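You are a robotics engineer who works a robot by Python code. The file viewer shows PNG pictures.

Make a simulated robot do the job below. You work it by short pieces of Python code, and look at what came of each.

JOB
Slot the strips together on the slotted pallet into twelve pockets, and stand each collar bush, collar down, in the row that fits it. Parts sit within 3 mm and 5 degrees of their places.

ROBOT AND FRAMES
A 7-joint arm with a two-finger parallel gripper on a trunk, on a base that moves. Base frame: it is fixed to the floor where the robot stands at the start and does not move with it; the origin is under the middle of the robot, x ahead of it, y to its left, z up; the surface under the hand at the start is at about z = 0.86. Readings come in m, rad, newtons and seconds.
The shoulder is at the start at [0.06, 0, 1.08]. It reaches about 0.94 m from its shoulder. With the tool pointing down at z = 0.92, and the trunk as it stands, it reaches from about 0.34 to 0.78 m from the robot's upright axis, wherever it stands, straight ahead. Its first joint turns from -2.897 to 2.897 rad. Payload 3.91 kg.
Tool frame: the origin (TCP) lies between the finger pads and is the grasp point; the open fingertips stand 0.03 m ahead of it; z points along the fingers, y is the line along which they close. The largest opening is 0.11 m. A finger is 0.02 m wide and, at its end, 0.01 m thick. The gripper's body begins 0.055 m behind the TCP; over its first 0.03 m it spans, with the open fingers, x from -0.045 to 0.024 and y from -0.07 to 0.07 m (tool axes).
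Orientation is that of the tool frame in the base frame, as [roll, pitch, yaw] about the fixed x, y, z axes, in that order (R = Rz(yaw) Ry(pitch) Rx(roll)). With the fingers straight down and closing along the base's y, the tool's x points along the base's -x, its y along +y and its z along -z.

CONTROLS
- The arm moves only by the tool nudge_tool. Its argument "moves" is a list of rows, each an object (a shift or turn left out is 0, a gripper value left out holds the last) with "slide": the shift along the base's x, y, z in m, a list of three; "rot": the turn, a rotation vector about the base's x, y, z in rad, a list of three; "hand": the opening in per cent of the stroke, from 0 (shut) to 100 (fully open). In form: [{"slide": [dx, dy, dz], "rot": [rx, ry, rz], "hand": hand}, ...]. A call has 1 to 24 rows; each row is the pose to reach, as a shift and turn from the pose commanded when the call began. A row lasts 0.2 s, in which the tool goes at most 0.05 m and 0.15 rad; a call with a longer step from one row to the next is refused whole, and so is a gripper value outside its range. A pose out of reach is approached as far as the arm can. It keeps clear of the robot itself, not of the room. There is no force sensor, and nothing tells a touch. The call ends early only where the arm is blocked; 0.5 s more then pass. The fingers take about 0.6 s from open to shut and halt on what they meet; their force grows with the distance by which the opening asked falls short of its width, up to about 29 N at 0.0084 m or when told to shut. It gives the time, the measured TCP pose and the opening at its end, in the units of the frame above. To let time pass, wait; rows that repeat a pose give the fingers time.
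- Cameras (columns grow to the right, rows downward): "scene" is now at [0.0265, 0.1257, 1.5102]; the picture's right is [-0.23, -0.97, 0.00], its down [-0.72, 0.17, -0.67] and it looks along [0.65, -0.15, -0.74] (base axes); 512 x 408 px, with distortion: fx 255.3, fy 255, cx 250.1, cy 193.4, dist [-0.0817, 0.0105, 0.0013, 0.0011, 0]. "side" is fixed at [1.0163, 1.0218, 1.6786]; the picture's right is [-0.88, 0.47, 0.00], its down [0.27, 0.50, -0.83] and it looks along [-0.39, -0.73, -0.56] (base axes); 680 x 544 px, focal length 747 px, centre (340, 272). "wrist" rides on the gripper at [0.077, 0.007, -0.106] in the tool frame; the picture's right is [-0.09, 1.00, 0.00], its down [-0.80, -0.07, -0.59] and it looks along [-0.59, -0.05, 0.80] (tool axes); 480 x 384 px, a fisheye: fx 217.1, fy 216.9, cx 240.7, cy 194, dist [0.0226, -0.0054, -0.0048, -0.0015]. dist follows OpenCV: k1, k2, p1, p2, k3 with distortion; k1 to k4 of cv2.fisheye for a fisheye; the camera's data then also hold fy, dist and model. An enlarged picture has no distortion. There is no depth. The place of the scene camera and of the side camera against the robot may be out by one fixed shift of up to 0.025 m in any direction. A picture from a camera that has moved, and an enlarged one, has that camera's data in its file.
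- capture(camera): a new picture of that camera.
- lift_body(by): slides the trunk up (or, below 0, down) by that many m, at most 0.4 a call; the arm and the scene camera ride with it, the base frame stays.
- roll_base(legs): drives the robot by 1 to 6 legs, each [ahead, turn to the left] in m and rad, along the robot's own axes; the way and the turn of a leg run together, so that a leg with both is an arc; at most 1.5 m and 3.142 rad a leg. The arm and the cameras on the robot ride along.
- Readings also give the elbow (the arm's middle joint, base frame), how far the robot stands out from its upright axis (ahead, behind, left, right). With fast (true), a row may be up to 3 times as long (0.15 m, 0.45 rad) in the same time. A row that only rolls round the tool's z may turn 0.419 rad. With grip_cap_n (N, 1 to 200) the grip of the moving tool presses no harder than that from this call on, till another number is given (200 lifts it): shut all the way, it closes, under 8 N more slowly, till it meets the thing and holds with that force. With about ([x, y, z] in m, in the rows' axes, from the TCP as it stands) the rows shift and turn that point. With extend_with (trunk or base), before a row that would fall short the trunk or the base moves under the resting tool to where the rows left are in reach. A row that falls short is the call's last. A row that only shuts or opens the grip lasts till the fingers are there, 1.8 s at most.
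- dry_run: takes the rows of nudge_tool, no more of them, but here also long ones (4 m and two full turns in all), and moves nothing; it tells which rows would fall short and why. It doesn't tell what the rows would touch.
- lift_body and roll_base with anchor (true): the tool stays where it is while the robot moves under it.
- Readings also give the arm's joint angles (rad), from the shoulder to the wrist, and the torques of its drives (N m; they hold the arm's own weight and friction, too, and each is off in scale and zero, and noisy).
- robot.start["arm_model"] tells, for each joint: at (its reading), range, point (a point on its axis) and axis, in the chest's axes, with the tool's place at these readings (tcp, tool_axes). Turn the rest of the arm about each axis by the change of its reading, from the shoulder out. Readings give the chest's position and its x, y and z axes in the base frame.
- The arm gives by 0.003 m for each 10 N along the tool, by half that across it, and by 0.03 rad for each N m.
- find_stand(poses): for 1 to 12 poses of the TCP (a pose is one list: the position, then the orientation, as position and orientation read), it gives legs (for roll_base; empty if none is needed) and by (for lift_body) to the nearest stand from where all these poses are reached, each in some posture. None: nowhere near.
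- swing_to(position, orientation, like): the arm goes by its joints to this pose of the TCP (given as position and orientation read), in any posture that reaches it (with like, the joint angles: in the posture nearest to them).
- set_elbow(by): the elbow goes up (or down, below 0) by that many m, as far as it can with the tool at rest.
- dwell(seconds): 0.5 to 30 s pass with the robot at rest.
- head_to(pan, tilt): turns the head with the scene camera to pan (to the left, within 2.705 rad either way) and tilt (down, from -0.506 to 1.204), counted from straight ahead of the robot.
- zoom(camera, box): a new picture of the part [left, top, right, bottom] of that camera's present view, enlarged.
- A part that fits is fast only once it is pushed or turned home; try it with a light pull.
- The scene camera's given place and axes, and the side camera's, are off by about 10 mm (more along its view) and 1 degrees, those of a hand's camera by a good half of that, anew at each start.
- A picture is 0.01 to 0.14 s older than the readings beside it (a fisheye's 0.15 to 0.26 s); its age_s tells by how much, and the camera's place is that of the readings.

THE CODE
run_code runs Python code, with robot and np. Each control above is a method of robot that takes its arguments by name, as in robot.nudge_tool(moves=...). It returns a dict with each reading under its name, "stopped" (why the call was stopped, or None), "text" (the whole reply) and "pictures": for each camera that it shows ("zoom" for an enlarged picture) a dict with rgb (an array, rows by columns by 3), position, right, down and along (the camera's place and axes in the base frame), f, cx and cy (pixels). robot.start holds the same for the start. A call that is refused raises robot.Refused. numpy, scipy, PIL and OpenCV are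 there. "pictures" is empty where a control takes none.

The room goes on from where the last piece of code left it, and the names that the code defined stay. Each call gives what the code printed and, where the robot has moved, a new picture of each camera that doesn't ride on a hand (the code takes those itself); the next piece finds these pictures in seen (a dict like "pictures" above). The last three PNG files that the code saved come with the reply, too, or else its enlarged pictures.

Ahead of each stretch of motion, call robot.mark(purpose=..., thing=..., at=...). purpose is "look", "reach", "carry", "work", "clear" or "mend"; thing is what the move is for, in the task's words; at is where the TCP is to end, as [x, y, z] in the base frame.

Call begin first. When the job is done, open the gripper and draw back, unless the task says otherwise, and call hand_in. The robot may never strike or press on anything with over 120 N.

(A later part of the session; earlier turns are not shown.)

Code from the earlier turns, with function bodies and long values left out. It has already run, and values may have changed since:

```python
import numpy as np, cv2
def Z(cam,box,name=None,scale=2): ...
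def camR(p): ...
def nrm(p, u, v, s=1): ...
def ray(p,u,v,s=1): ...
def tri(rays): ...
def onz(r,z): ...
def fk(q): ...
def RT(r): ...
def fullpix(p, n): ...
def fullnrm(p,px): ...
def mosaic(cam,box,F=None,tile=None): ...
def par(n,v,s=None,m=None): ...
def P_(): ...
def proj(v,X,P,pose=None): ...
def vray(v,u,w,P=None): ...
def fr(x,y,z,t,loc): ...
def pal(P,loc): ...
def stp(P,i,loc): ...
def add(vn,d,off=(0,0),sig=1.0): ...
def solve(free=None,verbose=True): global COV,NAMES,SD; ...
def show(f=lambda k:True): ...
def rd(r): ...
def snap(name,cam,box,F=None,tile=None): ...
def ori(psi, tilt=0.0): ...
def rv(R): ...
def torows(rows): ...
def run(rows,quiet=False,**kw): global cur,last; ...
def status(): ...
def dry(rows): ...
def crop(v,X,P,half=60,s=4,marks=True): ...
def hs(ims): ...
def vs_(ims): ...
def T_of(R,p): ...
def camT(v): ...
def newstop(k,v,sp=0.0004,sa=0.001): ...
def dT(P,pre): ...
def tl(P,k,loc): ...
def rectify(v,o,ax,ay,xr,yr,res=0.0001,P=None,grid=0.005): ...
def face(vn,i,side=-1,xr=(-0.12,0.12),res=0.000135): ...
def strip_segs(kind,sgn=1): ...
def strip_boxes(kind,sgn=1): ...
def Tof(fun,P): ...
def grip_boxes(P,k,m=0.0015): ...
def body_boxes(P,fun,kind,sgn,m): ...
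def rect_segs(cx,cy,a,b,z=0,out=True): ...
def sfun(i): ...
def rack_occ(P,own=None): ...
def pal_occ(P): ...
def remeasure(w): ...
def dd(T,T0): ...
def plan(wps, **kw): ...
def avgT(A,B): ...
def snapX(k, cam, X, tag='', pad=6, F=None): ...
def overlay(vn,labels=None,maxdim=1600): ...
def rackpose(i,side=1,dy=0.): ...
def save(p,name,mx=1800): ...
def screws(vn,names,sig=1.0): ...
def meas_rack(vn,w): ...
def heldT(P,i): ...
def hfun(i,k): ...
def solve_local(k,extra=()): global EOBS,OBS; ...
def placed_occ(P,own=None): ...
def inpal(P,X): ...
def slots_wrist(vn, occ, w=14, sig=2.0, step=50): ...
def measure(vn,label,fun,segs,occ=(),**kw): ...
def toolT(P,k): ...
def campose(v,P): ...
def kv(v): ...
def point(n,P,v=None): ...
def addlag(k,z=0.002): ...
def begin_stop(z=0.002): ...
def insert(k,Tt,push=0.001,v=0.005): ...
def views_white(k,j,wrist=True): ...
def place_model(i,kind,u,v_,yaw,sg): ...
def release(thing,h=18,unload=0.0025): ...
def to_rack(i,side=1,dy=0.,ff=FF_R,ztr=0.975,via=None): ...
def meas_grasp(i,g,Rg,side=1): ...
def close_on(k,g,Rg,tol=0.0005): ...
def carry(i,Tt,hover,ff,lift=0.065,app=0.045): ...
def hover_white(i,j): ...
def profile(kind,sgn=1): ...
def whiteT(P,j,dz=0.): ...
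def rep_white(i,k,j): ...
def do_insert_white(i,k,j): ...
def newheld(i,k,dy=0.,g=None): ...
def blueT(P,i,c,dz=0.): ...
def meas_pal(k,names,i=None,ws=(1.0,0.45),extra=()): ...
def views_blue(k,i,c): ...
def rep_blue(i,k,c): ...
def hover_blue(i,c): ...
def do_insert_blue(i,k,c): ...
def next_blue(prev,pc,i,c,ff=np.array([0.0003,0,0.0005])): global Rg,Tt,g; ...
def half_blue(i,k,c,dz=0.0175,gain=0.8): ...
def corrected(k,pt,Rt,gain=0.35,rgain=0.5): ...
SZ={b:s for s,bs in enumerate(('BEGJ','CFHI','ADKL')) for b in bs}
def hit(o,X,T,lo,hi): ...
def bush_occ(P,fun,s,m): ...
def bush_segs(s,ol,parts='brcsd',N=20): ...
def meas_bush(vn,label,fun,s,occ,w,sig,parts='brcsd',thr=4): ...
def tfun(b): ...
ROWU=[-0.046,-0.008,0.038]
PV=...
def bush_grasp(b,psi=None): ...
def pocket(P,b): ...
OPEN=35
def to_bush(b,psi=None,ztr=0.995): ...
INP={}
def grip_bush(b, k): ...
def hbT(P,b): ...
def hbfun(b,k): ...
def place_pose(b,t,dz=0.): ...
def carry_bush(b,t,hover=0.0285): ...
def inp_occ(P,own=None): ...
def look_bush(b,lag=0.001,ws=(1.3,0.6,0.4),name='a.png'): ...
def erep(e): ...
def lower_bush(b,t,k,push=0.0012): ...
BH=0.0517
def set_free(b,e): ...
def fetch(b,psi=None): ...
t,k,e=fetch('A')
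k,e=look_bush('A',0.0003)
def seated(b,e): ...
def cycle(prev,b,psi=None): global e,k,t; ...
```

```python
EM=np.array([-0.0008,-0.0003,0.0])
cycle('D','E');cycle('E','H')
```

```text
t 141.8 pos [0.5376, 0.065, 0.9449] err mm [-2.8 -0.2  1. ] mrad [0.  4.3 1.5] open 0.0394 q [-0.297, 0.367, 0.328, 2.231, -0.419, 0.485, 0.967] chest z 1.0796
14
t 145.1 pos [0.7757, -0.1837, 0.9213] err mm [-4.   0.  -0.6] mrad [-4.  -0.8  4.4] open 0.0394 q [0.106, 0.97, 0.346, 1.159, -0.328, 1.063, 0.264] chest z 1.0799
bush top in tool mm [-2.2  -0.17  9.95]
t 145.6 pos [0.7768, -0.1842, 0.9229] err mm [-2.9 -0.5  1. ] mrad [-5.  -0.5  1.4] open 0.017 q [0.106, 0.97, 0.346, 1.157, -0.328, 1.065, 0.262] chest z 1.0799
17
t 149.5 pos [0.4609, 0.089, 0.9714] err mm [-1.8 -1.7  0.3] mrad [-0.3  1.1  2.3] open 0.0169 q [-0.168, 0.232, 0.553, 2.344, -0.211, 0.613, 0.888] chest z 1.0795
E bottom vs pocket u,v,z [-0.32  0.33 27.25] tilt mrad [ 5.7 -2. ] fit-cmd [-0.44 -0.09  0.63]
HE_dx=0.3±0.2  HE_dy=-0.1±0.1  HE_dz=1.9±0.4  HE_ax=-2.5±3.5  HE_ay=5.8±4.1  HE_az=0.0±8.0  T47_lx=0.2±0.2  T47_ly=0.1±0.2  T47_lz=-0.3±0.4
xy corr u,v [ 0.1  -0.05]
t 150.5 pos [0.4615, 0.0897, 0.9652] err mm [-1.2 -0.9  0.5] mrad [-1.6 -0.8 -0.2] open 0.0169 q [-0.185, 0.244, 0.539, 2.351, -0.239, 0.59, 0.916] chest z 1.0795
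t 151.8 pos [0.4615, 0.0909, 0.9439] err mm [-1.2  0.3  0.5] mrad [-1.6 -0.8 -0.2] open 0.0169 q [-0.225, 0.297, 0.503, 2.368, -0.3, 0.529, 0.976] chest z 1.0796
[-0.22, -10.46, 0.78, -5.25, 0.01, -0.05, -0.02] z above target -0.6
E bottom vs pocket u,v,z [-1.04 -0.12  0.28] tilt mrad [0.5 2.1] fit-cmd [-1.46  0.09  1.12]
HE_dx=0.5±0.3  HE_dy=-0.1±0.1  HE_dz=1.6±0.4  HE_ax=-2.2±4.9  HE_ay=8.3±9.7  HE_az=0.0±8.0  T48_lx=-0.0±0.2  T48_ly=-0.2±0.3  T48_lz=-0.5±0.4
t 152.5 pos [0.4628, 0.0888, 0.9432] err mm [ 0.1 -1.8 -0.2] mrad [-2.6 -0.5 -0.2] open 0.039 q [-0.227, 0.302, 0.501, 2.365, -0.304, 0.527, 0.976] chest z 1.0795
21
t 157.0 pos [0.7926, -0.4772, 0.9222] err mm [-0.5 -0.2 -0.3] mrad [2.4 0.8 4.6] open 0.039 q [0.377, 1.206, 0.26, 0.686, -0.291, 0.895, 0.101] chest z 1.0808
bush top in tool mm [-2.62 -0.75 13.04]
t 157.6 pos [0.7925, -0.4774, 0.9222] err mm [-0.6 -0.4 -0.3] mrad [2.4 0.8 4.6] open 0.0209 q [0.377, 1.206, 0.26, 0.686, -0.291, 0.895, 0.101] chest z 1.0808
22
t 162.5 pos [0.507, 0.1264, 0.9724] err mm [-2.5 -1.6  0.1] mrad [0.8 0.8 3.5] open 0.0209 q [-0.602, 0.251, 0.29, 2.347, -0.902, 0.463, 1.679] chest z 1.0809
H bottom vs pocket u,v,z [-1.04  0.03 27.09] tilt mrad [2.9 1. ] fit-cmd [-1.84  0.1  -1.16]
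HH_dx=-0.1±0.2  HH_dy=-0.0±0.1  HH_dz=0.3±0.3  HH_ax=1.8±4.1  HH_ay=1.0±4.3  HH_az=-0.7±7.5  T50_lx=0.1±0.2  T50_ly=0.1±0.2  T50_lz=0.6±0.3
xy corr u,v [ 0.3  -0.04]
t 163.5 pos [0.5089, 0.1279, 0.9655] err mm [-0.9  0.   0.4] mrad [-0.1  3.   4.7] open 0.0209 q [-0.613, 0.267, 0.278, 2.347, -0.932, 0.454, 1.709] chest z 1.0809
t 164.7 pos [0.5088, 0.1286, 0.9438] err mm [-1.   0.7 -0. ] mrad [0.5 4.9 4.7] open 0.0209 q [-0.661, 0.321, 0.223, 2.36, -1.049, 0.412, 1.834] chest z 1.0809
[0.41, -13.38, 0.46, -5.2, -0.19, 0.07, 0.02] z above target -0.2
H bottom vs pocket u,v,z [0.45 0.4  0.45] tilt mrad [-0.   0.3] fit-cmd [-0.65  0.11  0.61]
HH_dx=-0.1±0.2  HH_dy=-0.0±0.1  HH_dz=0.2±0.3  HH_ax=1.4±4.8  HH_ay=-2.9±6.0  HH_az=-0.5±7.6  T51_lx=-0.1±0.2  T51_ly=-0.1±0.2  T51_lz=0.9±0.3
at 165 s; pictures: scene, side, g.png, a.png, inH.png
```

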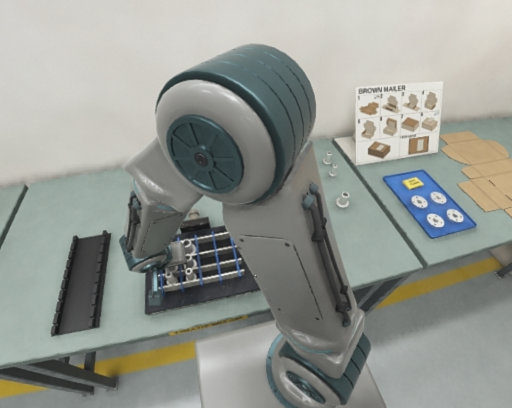

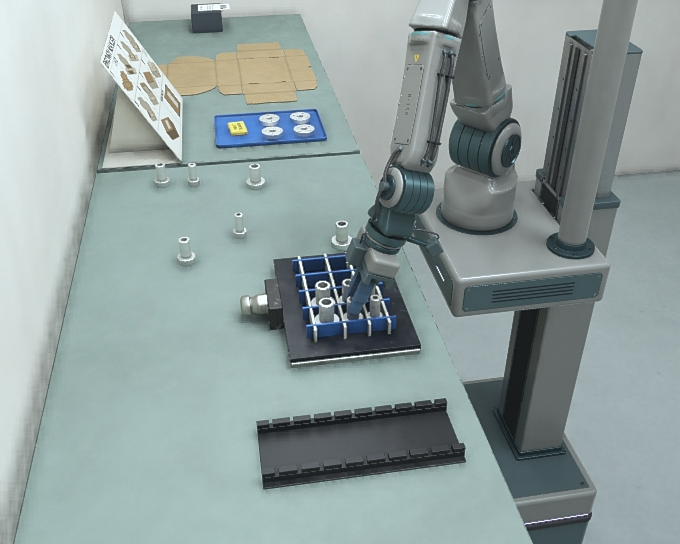

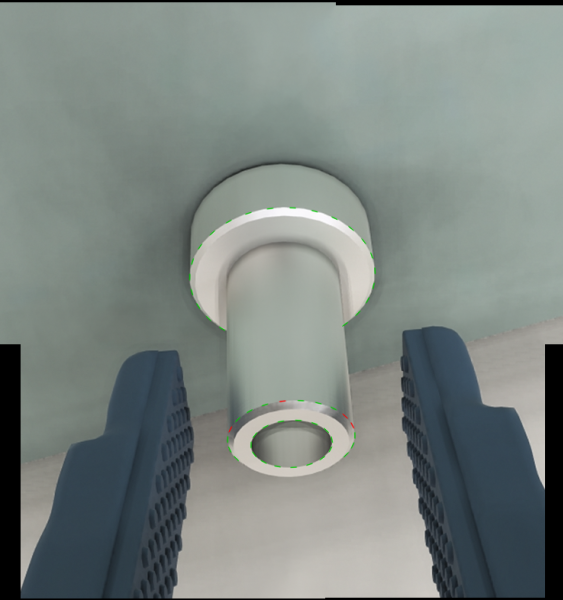

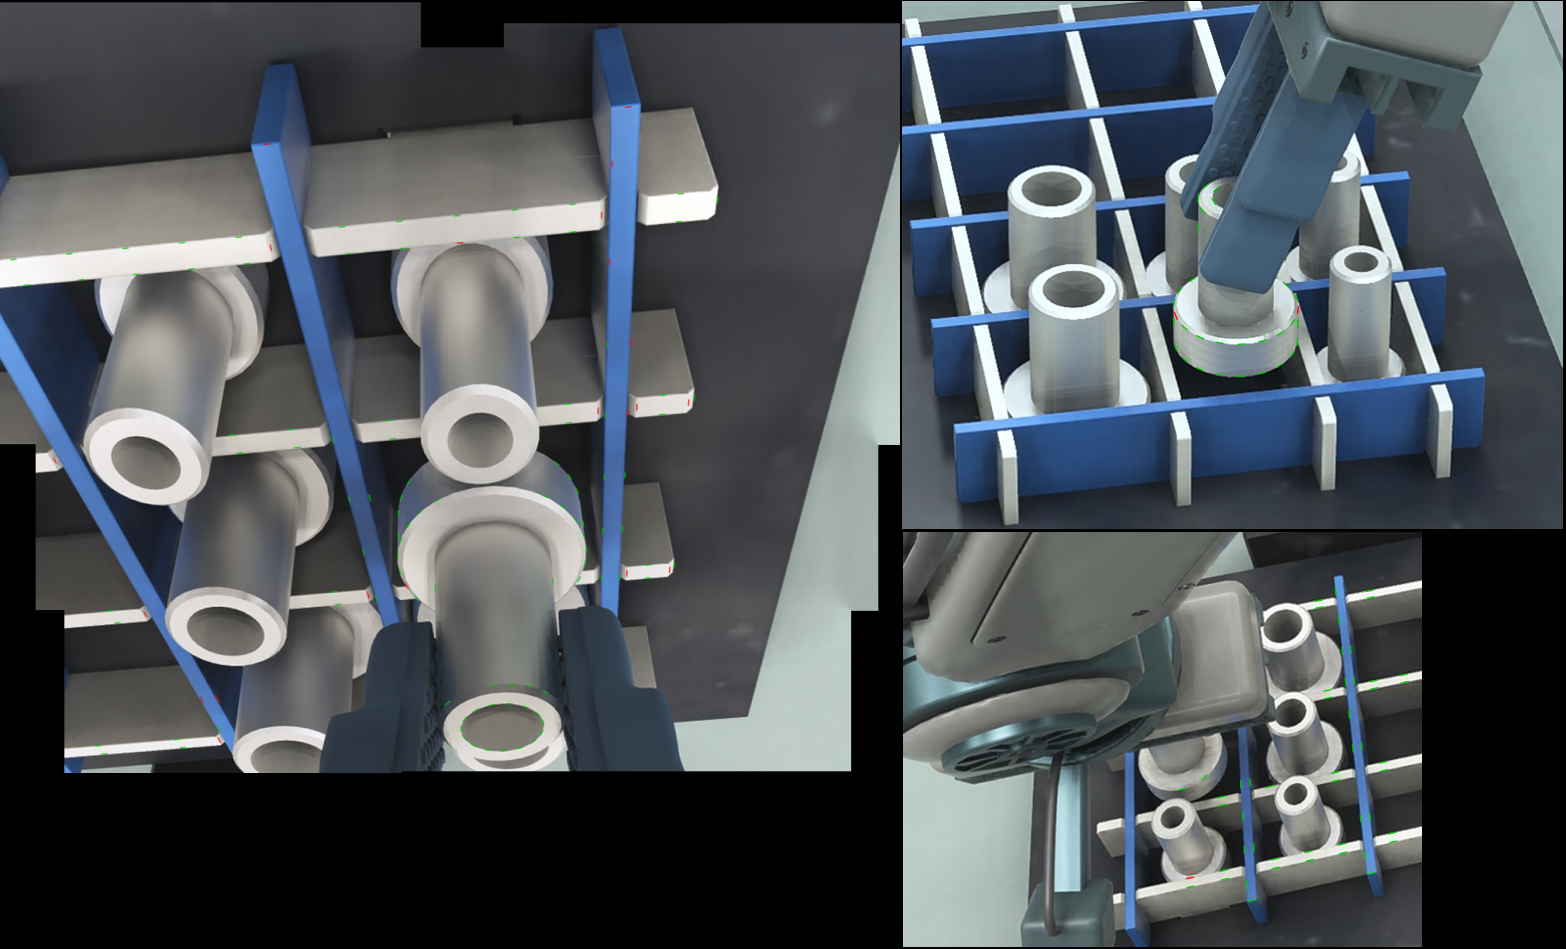

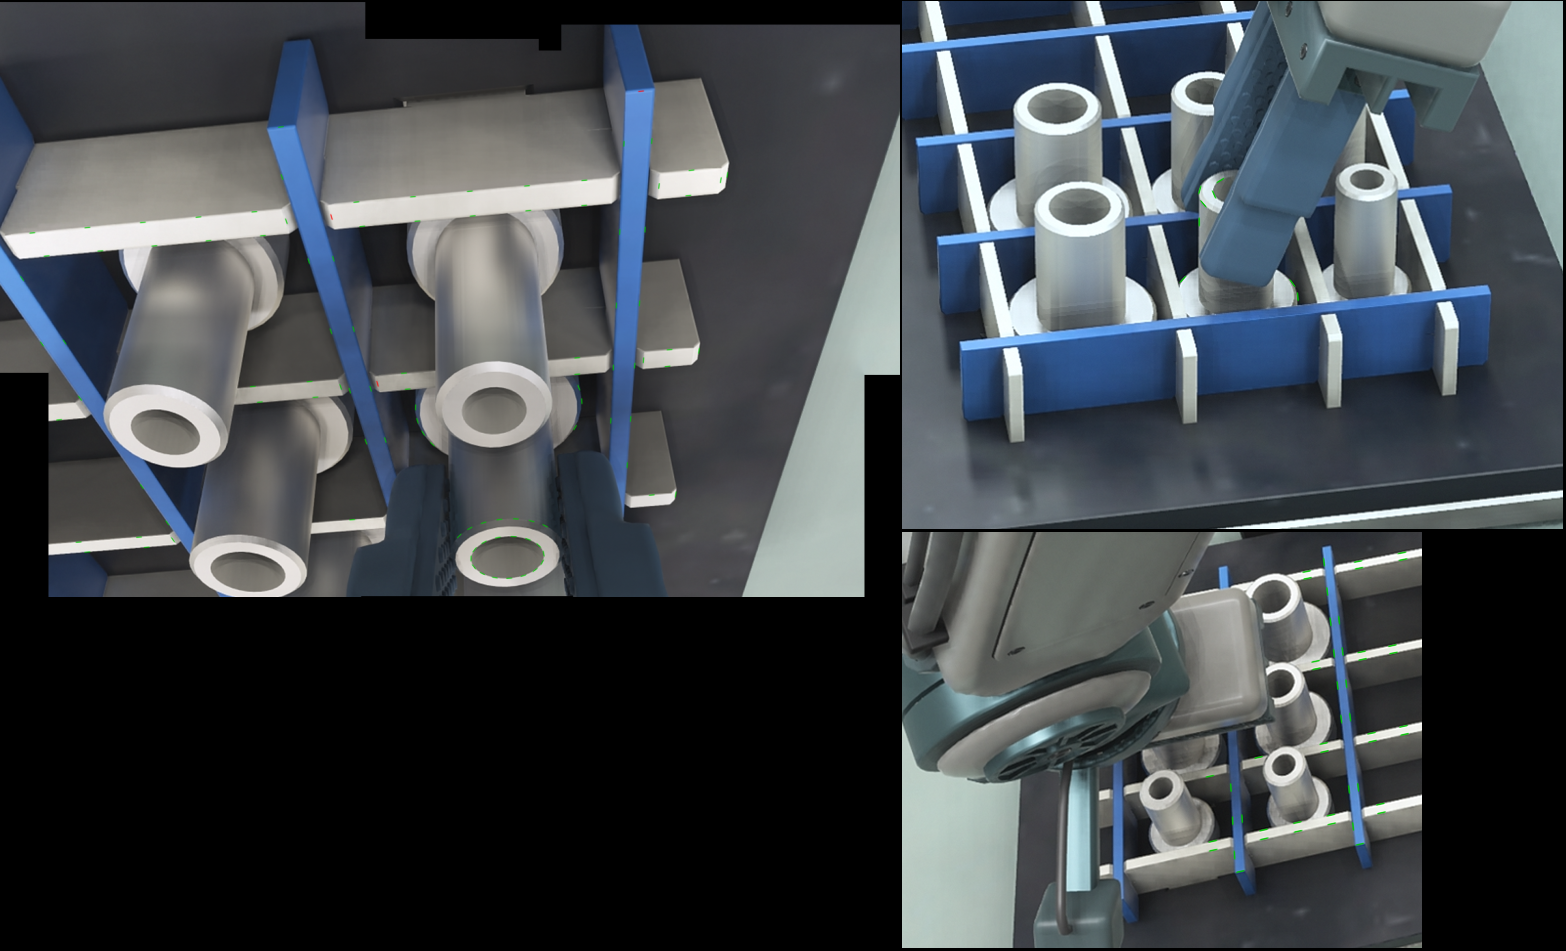

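```python
carry_bush.__defaults__=(0.0295,)
cycle('H','G');cycle('G','I');cycle('I','K')
```

```text
t 165.3 pos [0.51, 0.1257, 0.9444] err mm [ 0.2 -2.2  0.6] mrad [2.  3.3 3.4] open 0.0389 q [-0.661, 0.319, 0.223, 2.361, -1.052, 0.41, 1.836] chest z 1.0809
15
t 168.7 pos [0.5743, -0.2719, 0.921] err mm [-0.4 -0.2 -1.6] mrad [-2.5  4.8  3.6] open 0.0389 q [0.36, 0.66, 0.216, 1.761, -0.171, 0.885, 0.138] chest z 1.0807
bush top in tool mm [ 1.24 -0.87 11.06]
t 169.3 pos [0.5746, -0.2719, 0.9211] err mm [-0.1 -0.2 -1.5] mrad [-0.8  3.9  3.3] open 0.017 q [0.36, 0.66, 0.216, 1.759, -0.169, 0.885, 0.138] chest z 1.0807
14
t 172.5 pos [0.436, -0.0072, 0.9726] err mm [-0.3 -1.3 -0.3] mrad [-6.2  2.  -2.8] open 0.017 q [0.058, 0.18, 0.449, 2.405, -0.042, 0.707, 0.435] chest z 1.0807
G bottom vs pocket u,v,z [ 0.97 -0.73 27.94] tilt mrad [-2.9 10.1] fit-cmd [-0.02 -0.67 -0.71]
HG_dx=-0.1±0.2  HG_dy=-0.0±0.1  HG_dz=0.9±0.4  HG_ax=3.8±4.2  HG_ay=-1.9±4.0  HG_az=0.5±8.0  T53_lx=0.1±0.2  T53_ly=0.2±0.2  T53_lz=1.6±0.6
xy corr u,v [-0.36  0.05]
t 173.5 pos [0.4347, -0.0067, 0.9662] err mm [-1.3 -1.   1.1] mrad [-4.9 -3.   5.4] open 0.0169 q [0.058, 0.194, 0.447, 2.416, -0.045, 0.677, 0.426] chest z 1.0807
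t 174.7 pos [0.4358, -0.0064, 0.9444] err mm [-0.2 -0.7  0.6] mrad [-4.9 -3.   5.4] open 0.0169 q [0.035, 0.255, 0.429, 2.431, -0.087, 0.606, 0.464] chest z 1.0807
[1.24, -9.09, 0.47, -4.07, 0.14, 0.19, -0.04] z above target 0.1
G bottom vs pocket u,v,z [ 0.06  0.38 -0.08] tilt mrad [-3.5 -0.6] fit-cmd [-0.43 -0.12  0.12]
HG_dx=0.0±0.3  HG_dy=0.0±0.1  HG_dz=0.6±0.5  HG_ax=2.8±5.2  HG_ay=-0.9±7.9  HG_az=0.4±8.0  T54_lx=0.1±0.2  T54_ly=0.3±0.3  T54_lz=0.3±0.5
t 175.3 pos [0.4352, -0.0058, 0.9419] err mm [-0.8 -0.1 -1.9] mrad [-4.9 -3.   5.4] open 0.0393 q [0.035, 0.258, 0.428, 2.433, -0.087, 0.602, 0.464] chest z 1.0807
20
t 179.7 pos [0.6475, -0.5704, 0.9219] err mm [-0.4 -0.2 -0.7] mrad [2.6 1.6 2.3] open 0.0393 q [0.548, 1.168, 0.11, 0.712, -0.112, 1.126, 0.038] chest z 1.0807
bush top in tool mm [-1.68  0.07 11.27]
t 180.3 pos [0.6468, -0.5722, 0.9227] err mm [-1.1 -2.   0.1] mrad [ 1.8 -0.5  2.5] open 0.0211 q [0.548, 1.168, 0.11, 0.71, -0.112, 1.127, 0.038] chest z 1.0807
21
t 184.9 pos [0.4806, 0.0315, 0.9742] err mm [-1.7 -0.2  1.1] mrad [-4.9  2.7 -5.5] open 0.0211 q [-0.127, 0.171, 0.442, 2.407, -0.328, 0.485, 0.853] chest z 1.0805
I bottom vs pocket u,v,z [-0.52  0.   29.89] tilt mrad [ 0.3 10.1] fit-cmd [-0.8   0.33  0.85]
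HI_dx=0.4±0.2  HI_dy=0.0±0.1  HI_dz=0.4±0.3  HI_ax=4.7±3.5  HI_ay=-0.3±4.1  HI_az=-0.6±8.0  T56_lx=0.5±0.2  T56_ly=0.1±0.2  T56_lz=2.9±0.3
xy corr u,v [ 0.41 -0.35]
t 185.8 pos [0.4814, 0.0314, 0.9659] err mm [-1.1  0.1  1.8] mrad [-3.8 -0.9  3.2] open 0.0211 q [-0.133, 0.194, 0.429, 2.417, -0.353, 0.449, 0.862] chest z 1.0805
t 186.9 pos [0.481, 0.0306, 0.945] err mm [-1.5 -0.7  2.2] mrad [-2.6 -3.4  3.5] open 0.0211 q [-0.18, 0.248, 0.38, 2.435, -0.435, 0.386, 0.942] chest z 1.0807
[0.75, -8.57, 0.65, -4.04, -0.01, 0.1, -0.04] z above target 1.0
I bottom vs pocket u,v,z [-0.29 -0.22  0.34] tilt mrad [ 3.  -3.4] fit-cmd [-1.28 -0.25  1.89]
HI_dx=0.2±0.2  HI_dy=-0.0±0.1  HI_dz=0.8±0.4  HI_ax=2.2±4.3  HI_ay=5.8±8.6  HI_az=-0.3±7.9  T57_lx=-0.0±0.2  T57_ly=0.2±0.3  T57_lz=-0.1±0.4
t 187.5 pos [0.4805, 0.03, 0.9423] err mm [-2.  -1.3 -0.5] mrad [-2.  -1.5  3.5] open 0.0382 q [-0.182, 0.253, 0.377, 2.435, -0.44, 0.38, 0.946] chest z 1.0805
18
t 191.5 pos [0.4568, -0.4639, 0.9222] err mm [-0.8 -1.4  0.3] mrad [-1.9  5.9  5.4] open 0.0382 q [0.747, 0.674, 0.155, 1.714, -0.147, 0.766, -0.517] chest z 1.0784
bush top in tool mm [ 0.14  0.26 11.5 ]
t 192.1 pos [0.4565, -0.4644, 0.9224] err mm [-1.1 -1.9  0.5] mrad [-1.9  5.9  5.4] open 0.0252 q [0.749, 0.674, 0.157, 1.712, -0.147, 0.766, -0.518] chest z 1.0784
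18
t 196.1 pos [0.5293, 0.0162, 0.9753] err mm [ 0.1 -0.2  1.6] mrad [-1.9  5.9  3.3] open 0.0252 q [-0.021, 0.319, 0.469, 2.194, -0.23, 0.679, 0.653] chest z 1.0783
K bottom vs pocket u,v,z [ 0.64  0.25 30.22] tilt mrad [ 5.  -0.3] fit-cmd [-0.06 -0.15  0.96]
HK_dx=-0.3±0.2  HK_dy=-0.1±0.1  HK_dz=0.2±0.3  HK_ax=-3.7±3.2  HK_ay=1.2±3.6  HK_az=0.0±8.0  T59_lx=-0.0±0.2  T59_ly=0.3±0.2  T59_lz=3.4±0.4
xy corr u,v [-0.62 -0.04]
t 197.0 pos [0.5274, 0.0152, 0.9647] err mm [-1.2 -1.3  0.3] mrad [-1.9  1.4 -0.2] open 0.0252 q [-0.035, 0.335, 0.456, 2.206, -0.25, 0.648, 0.679] chest z 1.0784
t 198.4 pos [0.5281, 0.0161, 0.9444] err mm [-0.5 -0.4  1.3] mrad [ 0.6  2.6 -0.2] open 0.0252 q [-0.061, 0.38, 0.428, 2.22, -0.286, 0.593, 0.71] chest z 1.0785
[-0.36, -12.42, 0.9, -5.49, 0.0, 0.02, 0.04] z above target 0.0
K bottom vs pocket u,v,z [-0.41 -0.26 -0.03] tilt mrad [ 3.9 -0.1] fit-cmd [-0.68 -0.43  1.24]
HK_dx=-0.3±0.2  HK_dy=-0.1±0.1  HK_dz=0.2±0.3  HK_ax=-3.1±3.9  HK_ay=4.4±6.2  HK_az=-0.0±8.0  T60_lx=0.2±0.2  T60_ly=0.1±0.2  T60_lz=-0.1±0.4
at 198 s; pictures: scene, side, g.png, a.png, inK.png
```

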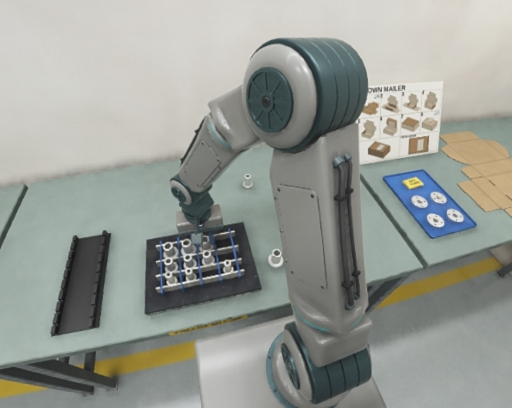

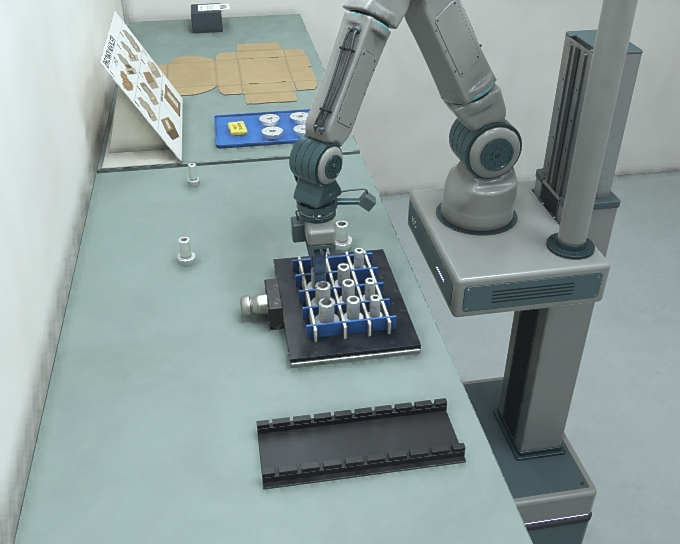

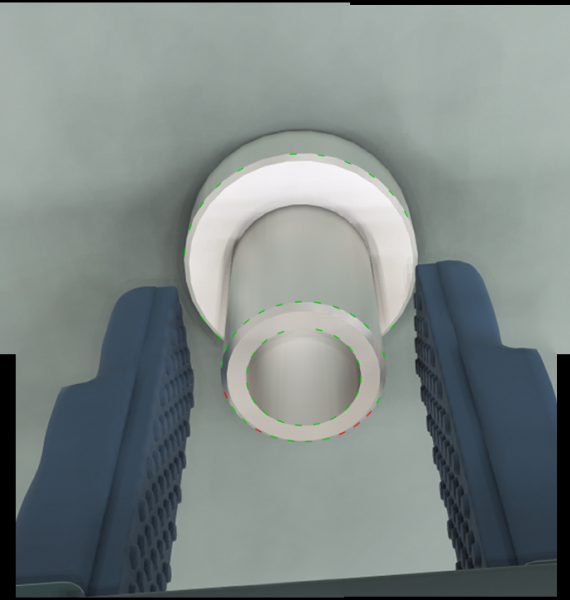

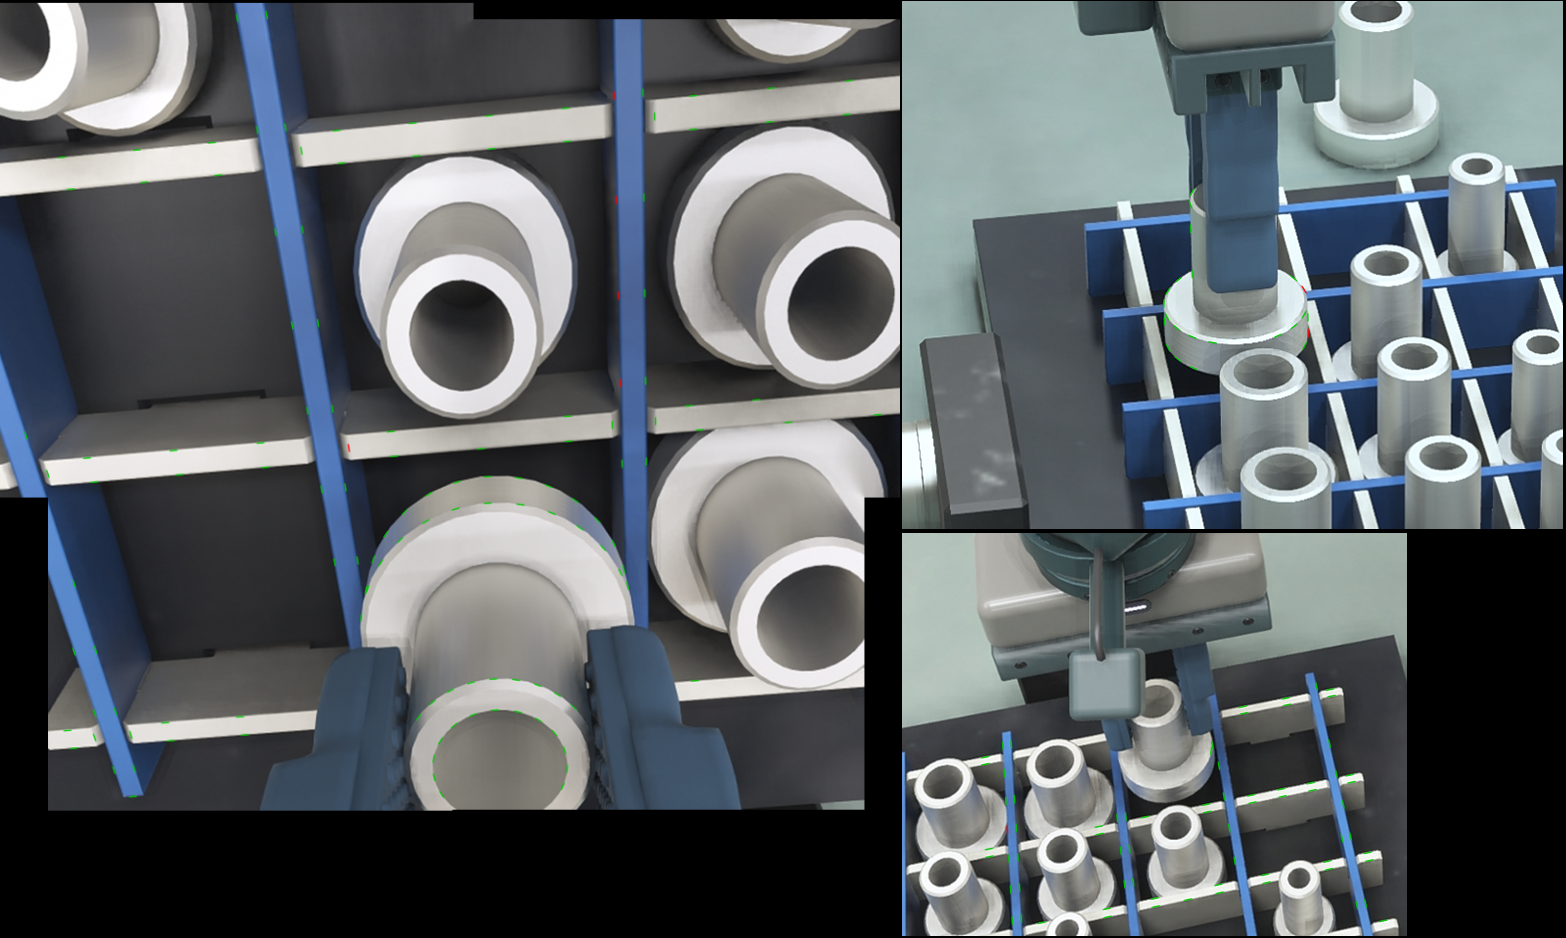

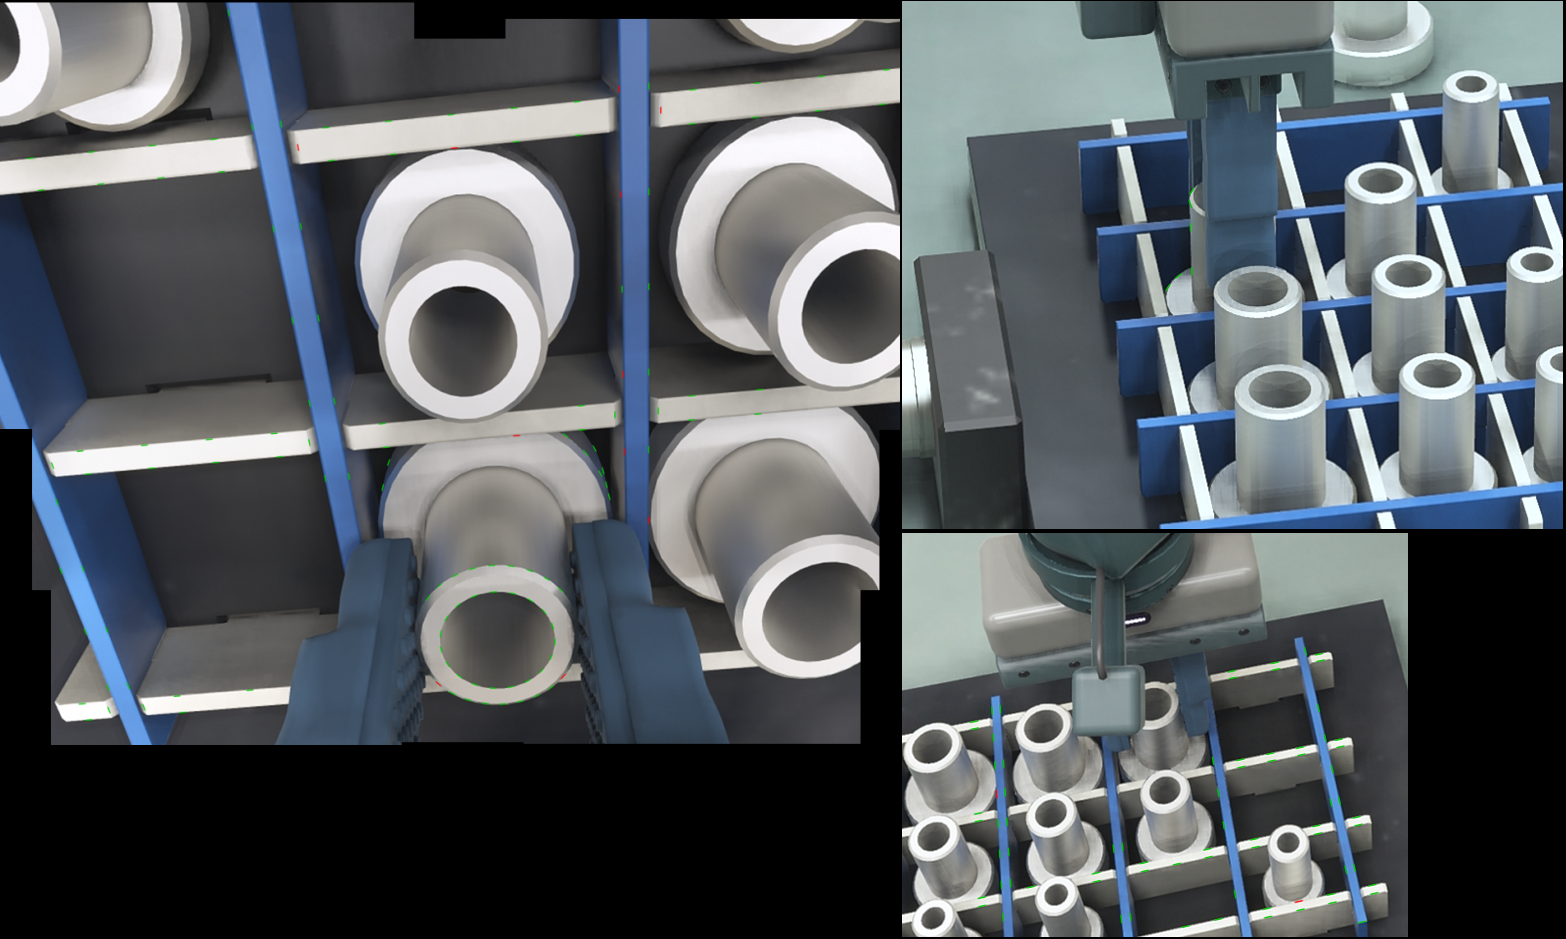

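```python
cycle('K','J');cycle('J','F');cycle('F','L')
```

```text
t 199.0 pos [0.528, 0.0154, 0.9428] err mm [-0.6 -1.1 -0.3] mrad [-1.3  3.3 -0.2] open 0.0384 q [-0.063, 0.384, 0.426, 2.218, -0.29, 0.592, 0.712] chest z 1.0784
19
t 203.3 pos [0.5846, -0.541, 0.9201] err mm [ 0.7 -2.2 -1.8] mrad [-2.5  0.8 -1.6] open 0.0384 q [0.66, 1.025, 0.241, 1.019, -0.234, 1.119, -0.421] chest z 1.0783
bush top in tool mm [ 1.86 -0.41  9.68]
t 203.8 pos [0.5845, -0.5406, 0.9203] err mm [ 0.6 -1.8 -1.6] mrad [-4.4  1.4 -1.6] open 0.0171 q [0.66, 1.025, 0.241, 1.021, -0.234, 1.119, -0.421] chest z 1.0783
20
t 208.2 pos [0.4495, 0.042, 0.969] err mm [-1.5  0.1 -2.8] mrad [-2.5  0.8 -1.7] open 0.0171 q [0.058, 0.185, 0.649, 2.421, -0.209, 0.585, 0.766] chest z 1.0789
J bottom vs pocket u,v,z [-0.66  0.69 27.27] tilt mrad [-4.5  2.1] fit-cmd [-0.89  0.64 -2.37]
HJ_dx=0.5±0.2  HJ_dy=-0.0±0.1  HJ_dz=-0.1±0.4  HJ_ax=-0.6±3.4  HJ_ay=-3.4±4.3  HJ_az=-0.0±8.0  T62_lx=0.0±0.2  T62_ly=0.5±0.3  T62_lz=2.7±0.5
xy corr u,v [ 0.75 -0.39]
t 209.1 pos [0.4508, 0.0409, 0.9636] err mm [-0.8 -0.4 -0.3] mrad [-4.1 -2.7 -2.4] open 0.0171 q [0.044, 0.209, 0.632, 2.424, -0.239, 0.562, 0.791] chest z 1.0789
t 210.3 pos [0.4513, 0.0409, 0.9428] err mm [-0.3 -0.4  0.2] mrad [-4.1 -2.7 -0.4] open 0.0171 q [-0.003, 0.265, 0.588, 2.44, -0.314, 0.501, 0.86] chest z 1.0808
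[1.04, -8.21, 0.59, -3.86, -0.06, 0.05, -0.02] z above target 0.6
J bottom vs pocket u,v,z [ 0.74 -0.2  -0.08] tilt mrad [3.8 3.3] fit-cmd [-0.59  0.1   0.62]
HJ_dx=-0.1±0.4  HJ_dy=-0.0±0.1  HJ_dz=0.9±0.7  HJ_ax=-0.1±3.9  HJ_ay=3.7±9.8  HJ_az=-0.0±8.0  T63_lx=0.3±0.3  T63_ly=0.5±0.4  T63_lz=0.8±0.5
t 210.9 pos [0.4503, 0.0412, 0.9414] err mm [-1.3 -0.1 -1.2] mrad [-2.8 -2.1 -0.4] open 0.039 q [-0.003, 0.269, 0.588, 2.442, -0.316, 0.496, 0.86] chest z 1.0806
15
t 214.4 pos [0.7014, -0.2301, 0.921] err mm [-1.4 -1.7 -0.9] mrad [-1.2  1.4  0.4] open 0.039 q [0.297, 0.833, 0.417, 1.464, -0.386, 0.925, 0.241] chest z 1.0805
bush top in tool mm [-0.64 -0.04 10.38]
t 214.9 pos [0.7014, -0.2301, 0.9208] err mm [-1.4 -1.7 -1.1] mrad [-1.2  1.4  0.4] open 0.0212 q [0.297, 0.833, 0.417, 1.464, -0.386, 0.925, 0.241] chest z 1.0805
14
t 218.2 pos [0.4674, -0.0173, 0.9726] err mm [-1.8 -0.7  0.1] mrad [-1.2  1.4 -1.7] open 0.0212 q [0.197, 0.197, 0.595, 2.391, -0.199, 0.593, 0.562] chest z 1.08
F bottom vs pocket u,v,z [-0.58  0.17 27.5 ] tilt mrad [ 1.5 -0.5] fit-cmd [-1.02  0.05 -0.59]
HF_dx=0.2±0.2  HF_dy=-0.1±0.1  HF_dz=1.4±0.3  HF_ax=-1.1±3.3  HF_ay=2.2±4.0  HF_az=0.0±8.0  T65_lx=-0.0±0.2  T65_ly=0.4±0.3  T65_lz=-0.1±0.4
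xy corr u,v [ 0.33 -0.01]
t 219.1 pos [0.4679, -0.0182, 0.9624] err mm [-1.6 -1.5 -2.8] mrad [-1.7  3.6 -0.5] open 0.0212 q [0.183, 0.222, 0.581, 2.395, -0.225, 0.572, 0.583] chest z 1.08
t 220.3 pos [0.4701, -0.0168, 0.9444] err mm [ 0.6 -0.1  0.5] mrad [-1.7  3.6 -0.5] open 0.0212 q [0.141, 0.276, 0.543, 2.409, -0.291, 0.515, 0.648] chest z 1.0801
[0.46, -9.87, 0.85, -4.13, 0.15, -0.04, 0.01] z above target -0.1
F bottom vs pocket u,v,z [0.64 0.63 0.34] tilt mrad [2.2 1.8] fit-cmd [0.25 0.2  0.43]
HF_dx=0.4±0.3  HF_dy=-0.0±0.1  HF_dz=1.0±0.4  HF_ax=-0.6±3.7  HF_ay=1.0±6.9  HF_az=-0.0±8.0  T66_lx=-0.1±0.2  T66_ly=0.2±0.3  T66_lz=1.0±0.5
t 220.9 pos [0.4681, -0.0173, 0.9433] err mm [-1.4 -0.6 -0.6] mrad [ 0.2  3.  -0.5] open 0.038 q [0.14, 0.278, 0.541, 2.409, -0.293, 0.511, 0.649] chest z 1.08
10
t 223.3 pos [0.4005, -0.14, 0.9225] err mm [-2.1 -1.2 -0.1] mrad [-0.7  2.5  1. ] open 0.038 q [0.475, 0.305, 0.422, 2.477, -0.239, 0.539, 0.239] chest z 1.0804
bush top in tool mm [-0.3   0.12 11.21]
t 224.2 pos [0.4003, -0.1397, 0.9227] err mm [-2.3 -0.9  0.1] mrad [-1.5  0.6  1. ] open 0.0252 q [0.475, 0.305, 0.422, 2.478, -0.239, 0.538, 0.239] chest z 1.0804
11
t 226.8 pos [0.5148, -0.0334, 0.9735] err mm [ 0.1 -1.9  0.2] mrad [-2.4  0.8  1.6] open 0.0252 q [0.239, 0.368, 0.607, 2.168, -0.223, 0.813, 0.52] chest z 1.0799
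L bottom vs pocket u,v,z [-0.08 -0.8  29.86] tilt mrad [ 1.  -0.5] fit-cmd [-0.24 -1.24  0.4 ]
HL_dx=0.8±0.2  HL_dy=-0.1±0.1  HL_dz=0.2±0.3  HL_ax=-3.2±3.6  HL_ay=1.5±3.4  HL_az=-0.4±7.9  T68_lx=0.0±0.2  T68_ly=0.0±0.2  T68_lz=1.9±0.4
xy corr u,v [0.43 0.48]
t 227.7 pos [0.5144, -0.034, 0.965] err mm [-0.9 -2.8  0.8] mrad [-1.6 -0.3  0.1] open 0.0252 q [0.229, 0.389, 0.595, 2.173, -0.237, 0.791, 0.534] chest z 1.0799
t 228.9 pos [0.5143, -0.0331, 0.9438] err mm [-1.  -1.9  0.9] mrad [ 0.3 -0.9 -0.2] open 0.0252 q [0.199, 0.435, 0.567, 2.185, -0.274, 0.738, 0.565] chest z 1.08
[-0.68, -11.9, 2.03, -5.22, 0.1, -0.04, 0.08] z above target -0.1
L bottom vs pocket u,v,z [ 1.87  0.56 -1.06] tilt mrad [-34.   -0.9] fit-cmd [-0.63 -0.2   0.73]
HL_dx=0.3±0.2  HL_dy=-0.1±0.1  HL_dz=0.9±0.4  HL_ax=-2.9±4.4  HL_ay=-33.2±5.2  HL_az=-0.5±7.9  T69_lx=0.5±0.2  T69_ly=-0.2±0.3  T69_lz=0.5±0.4
at 229 s; pictures: scene, side, g.png, a.png, inL.png
```

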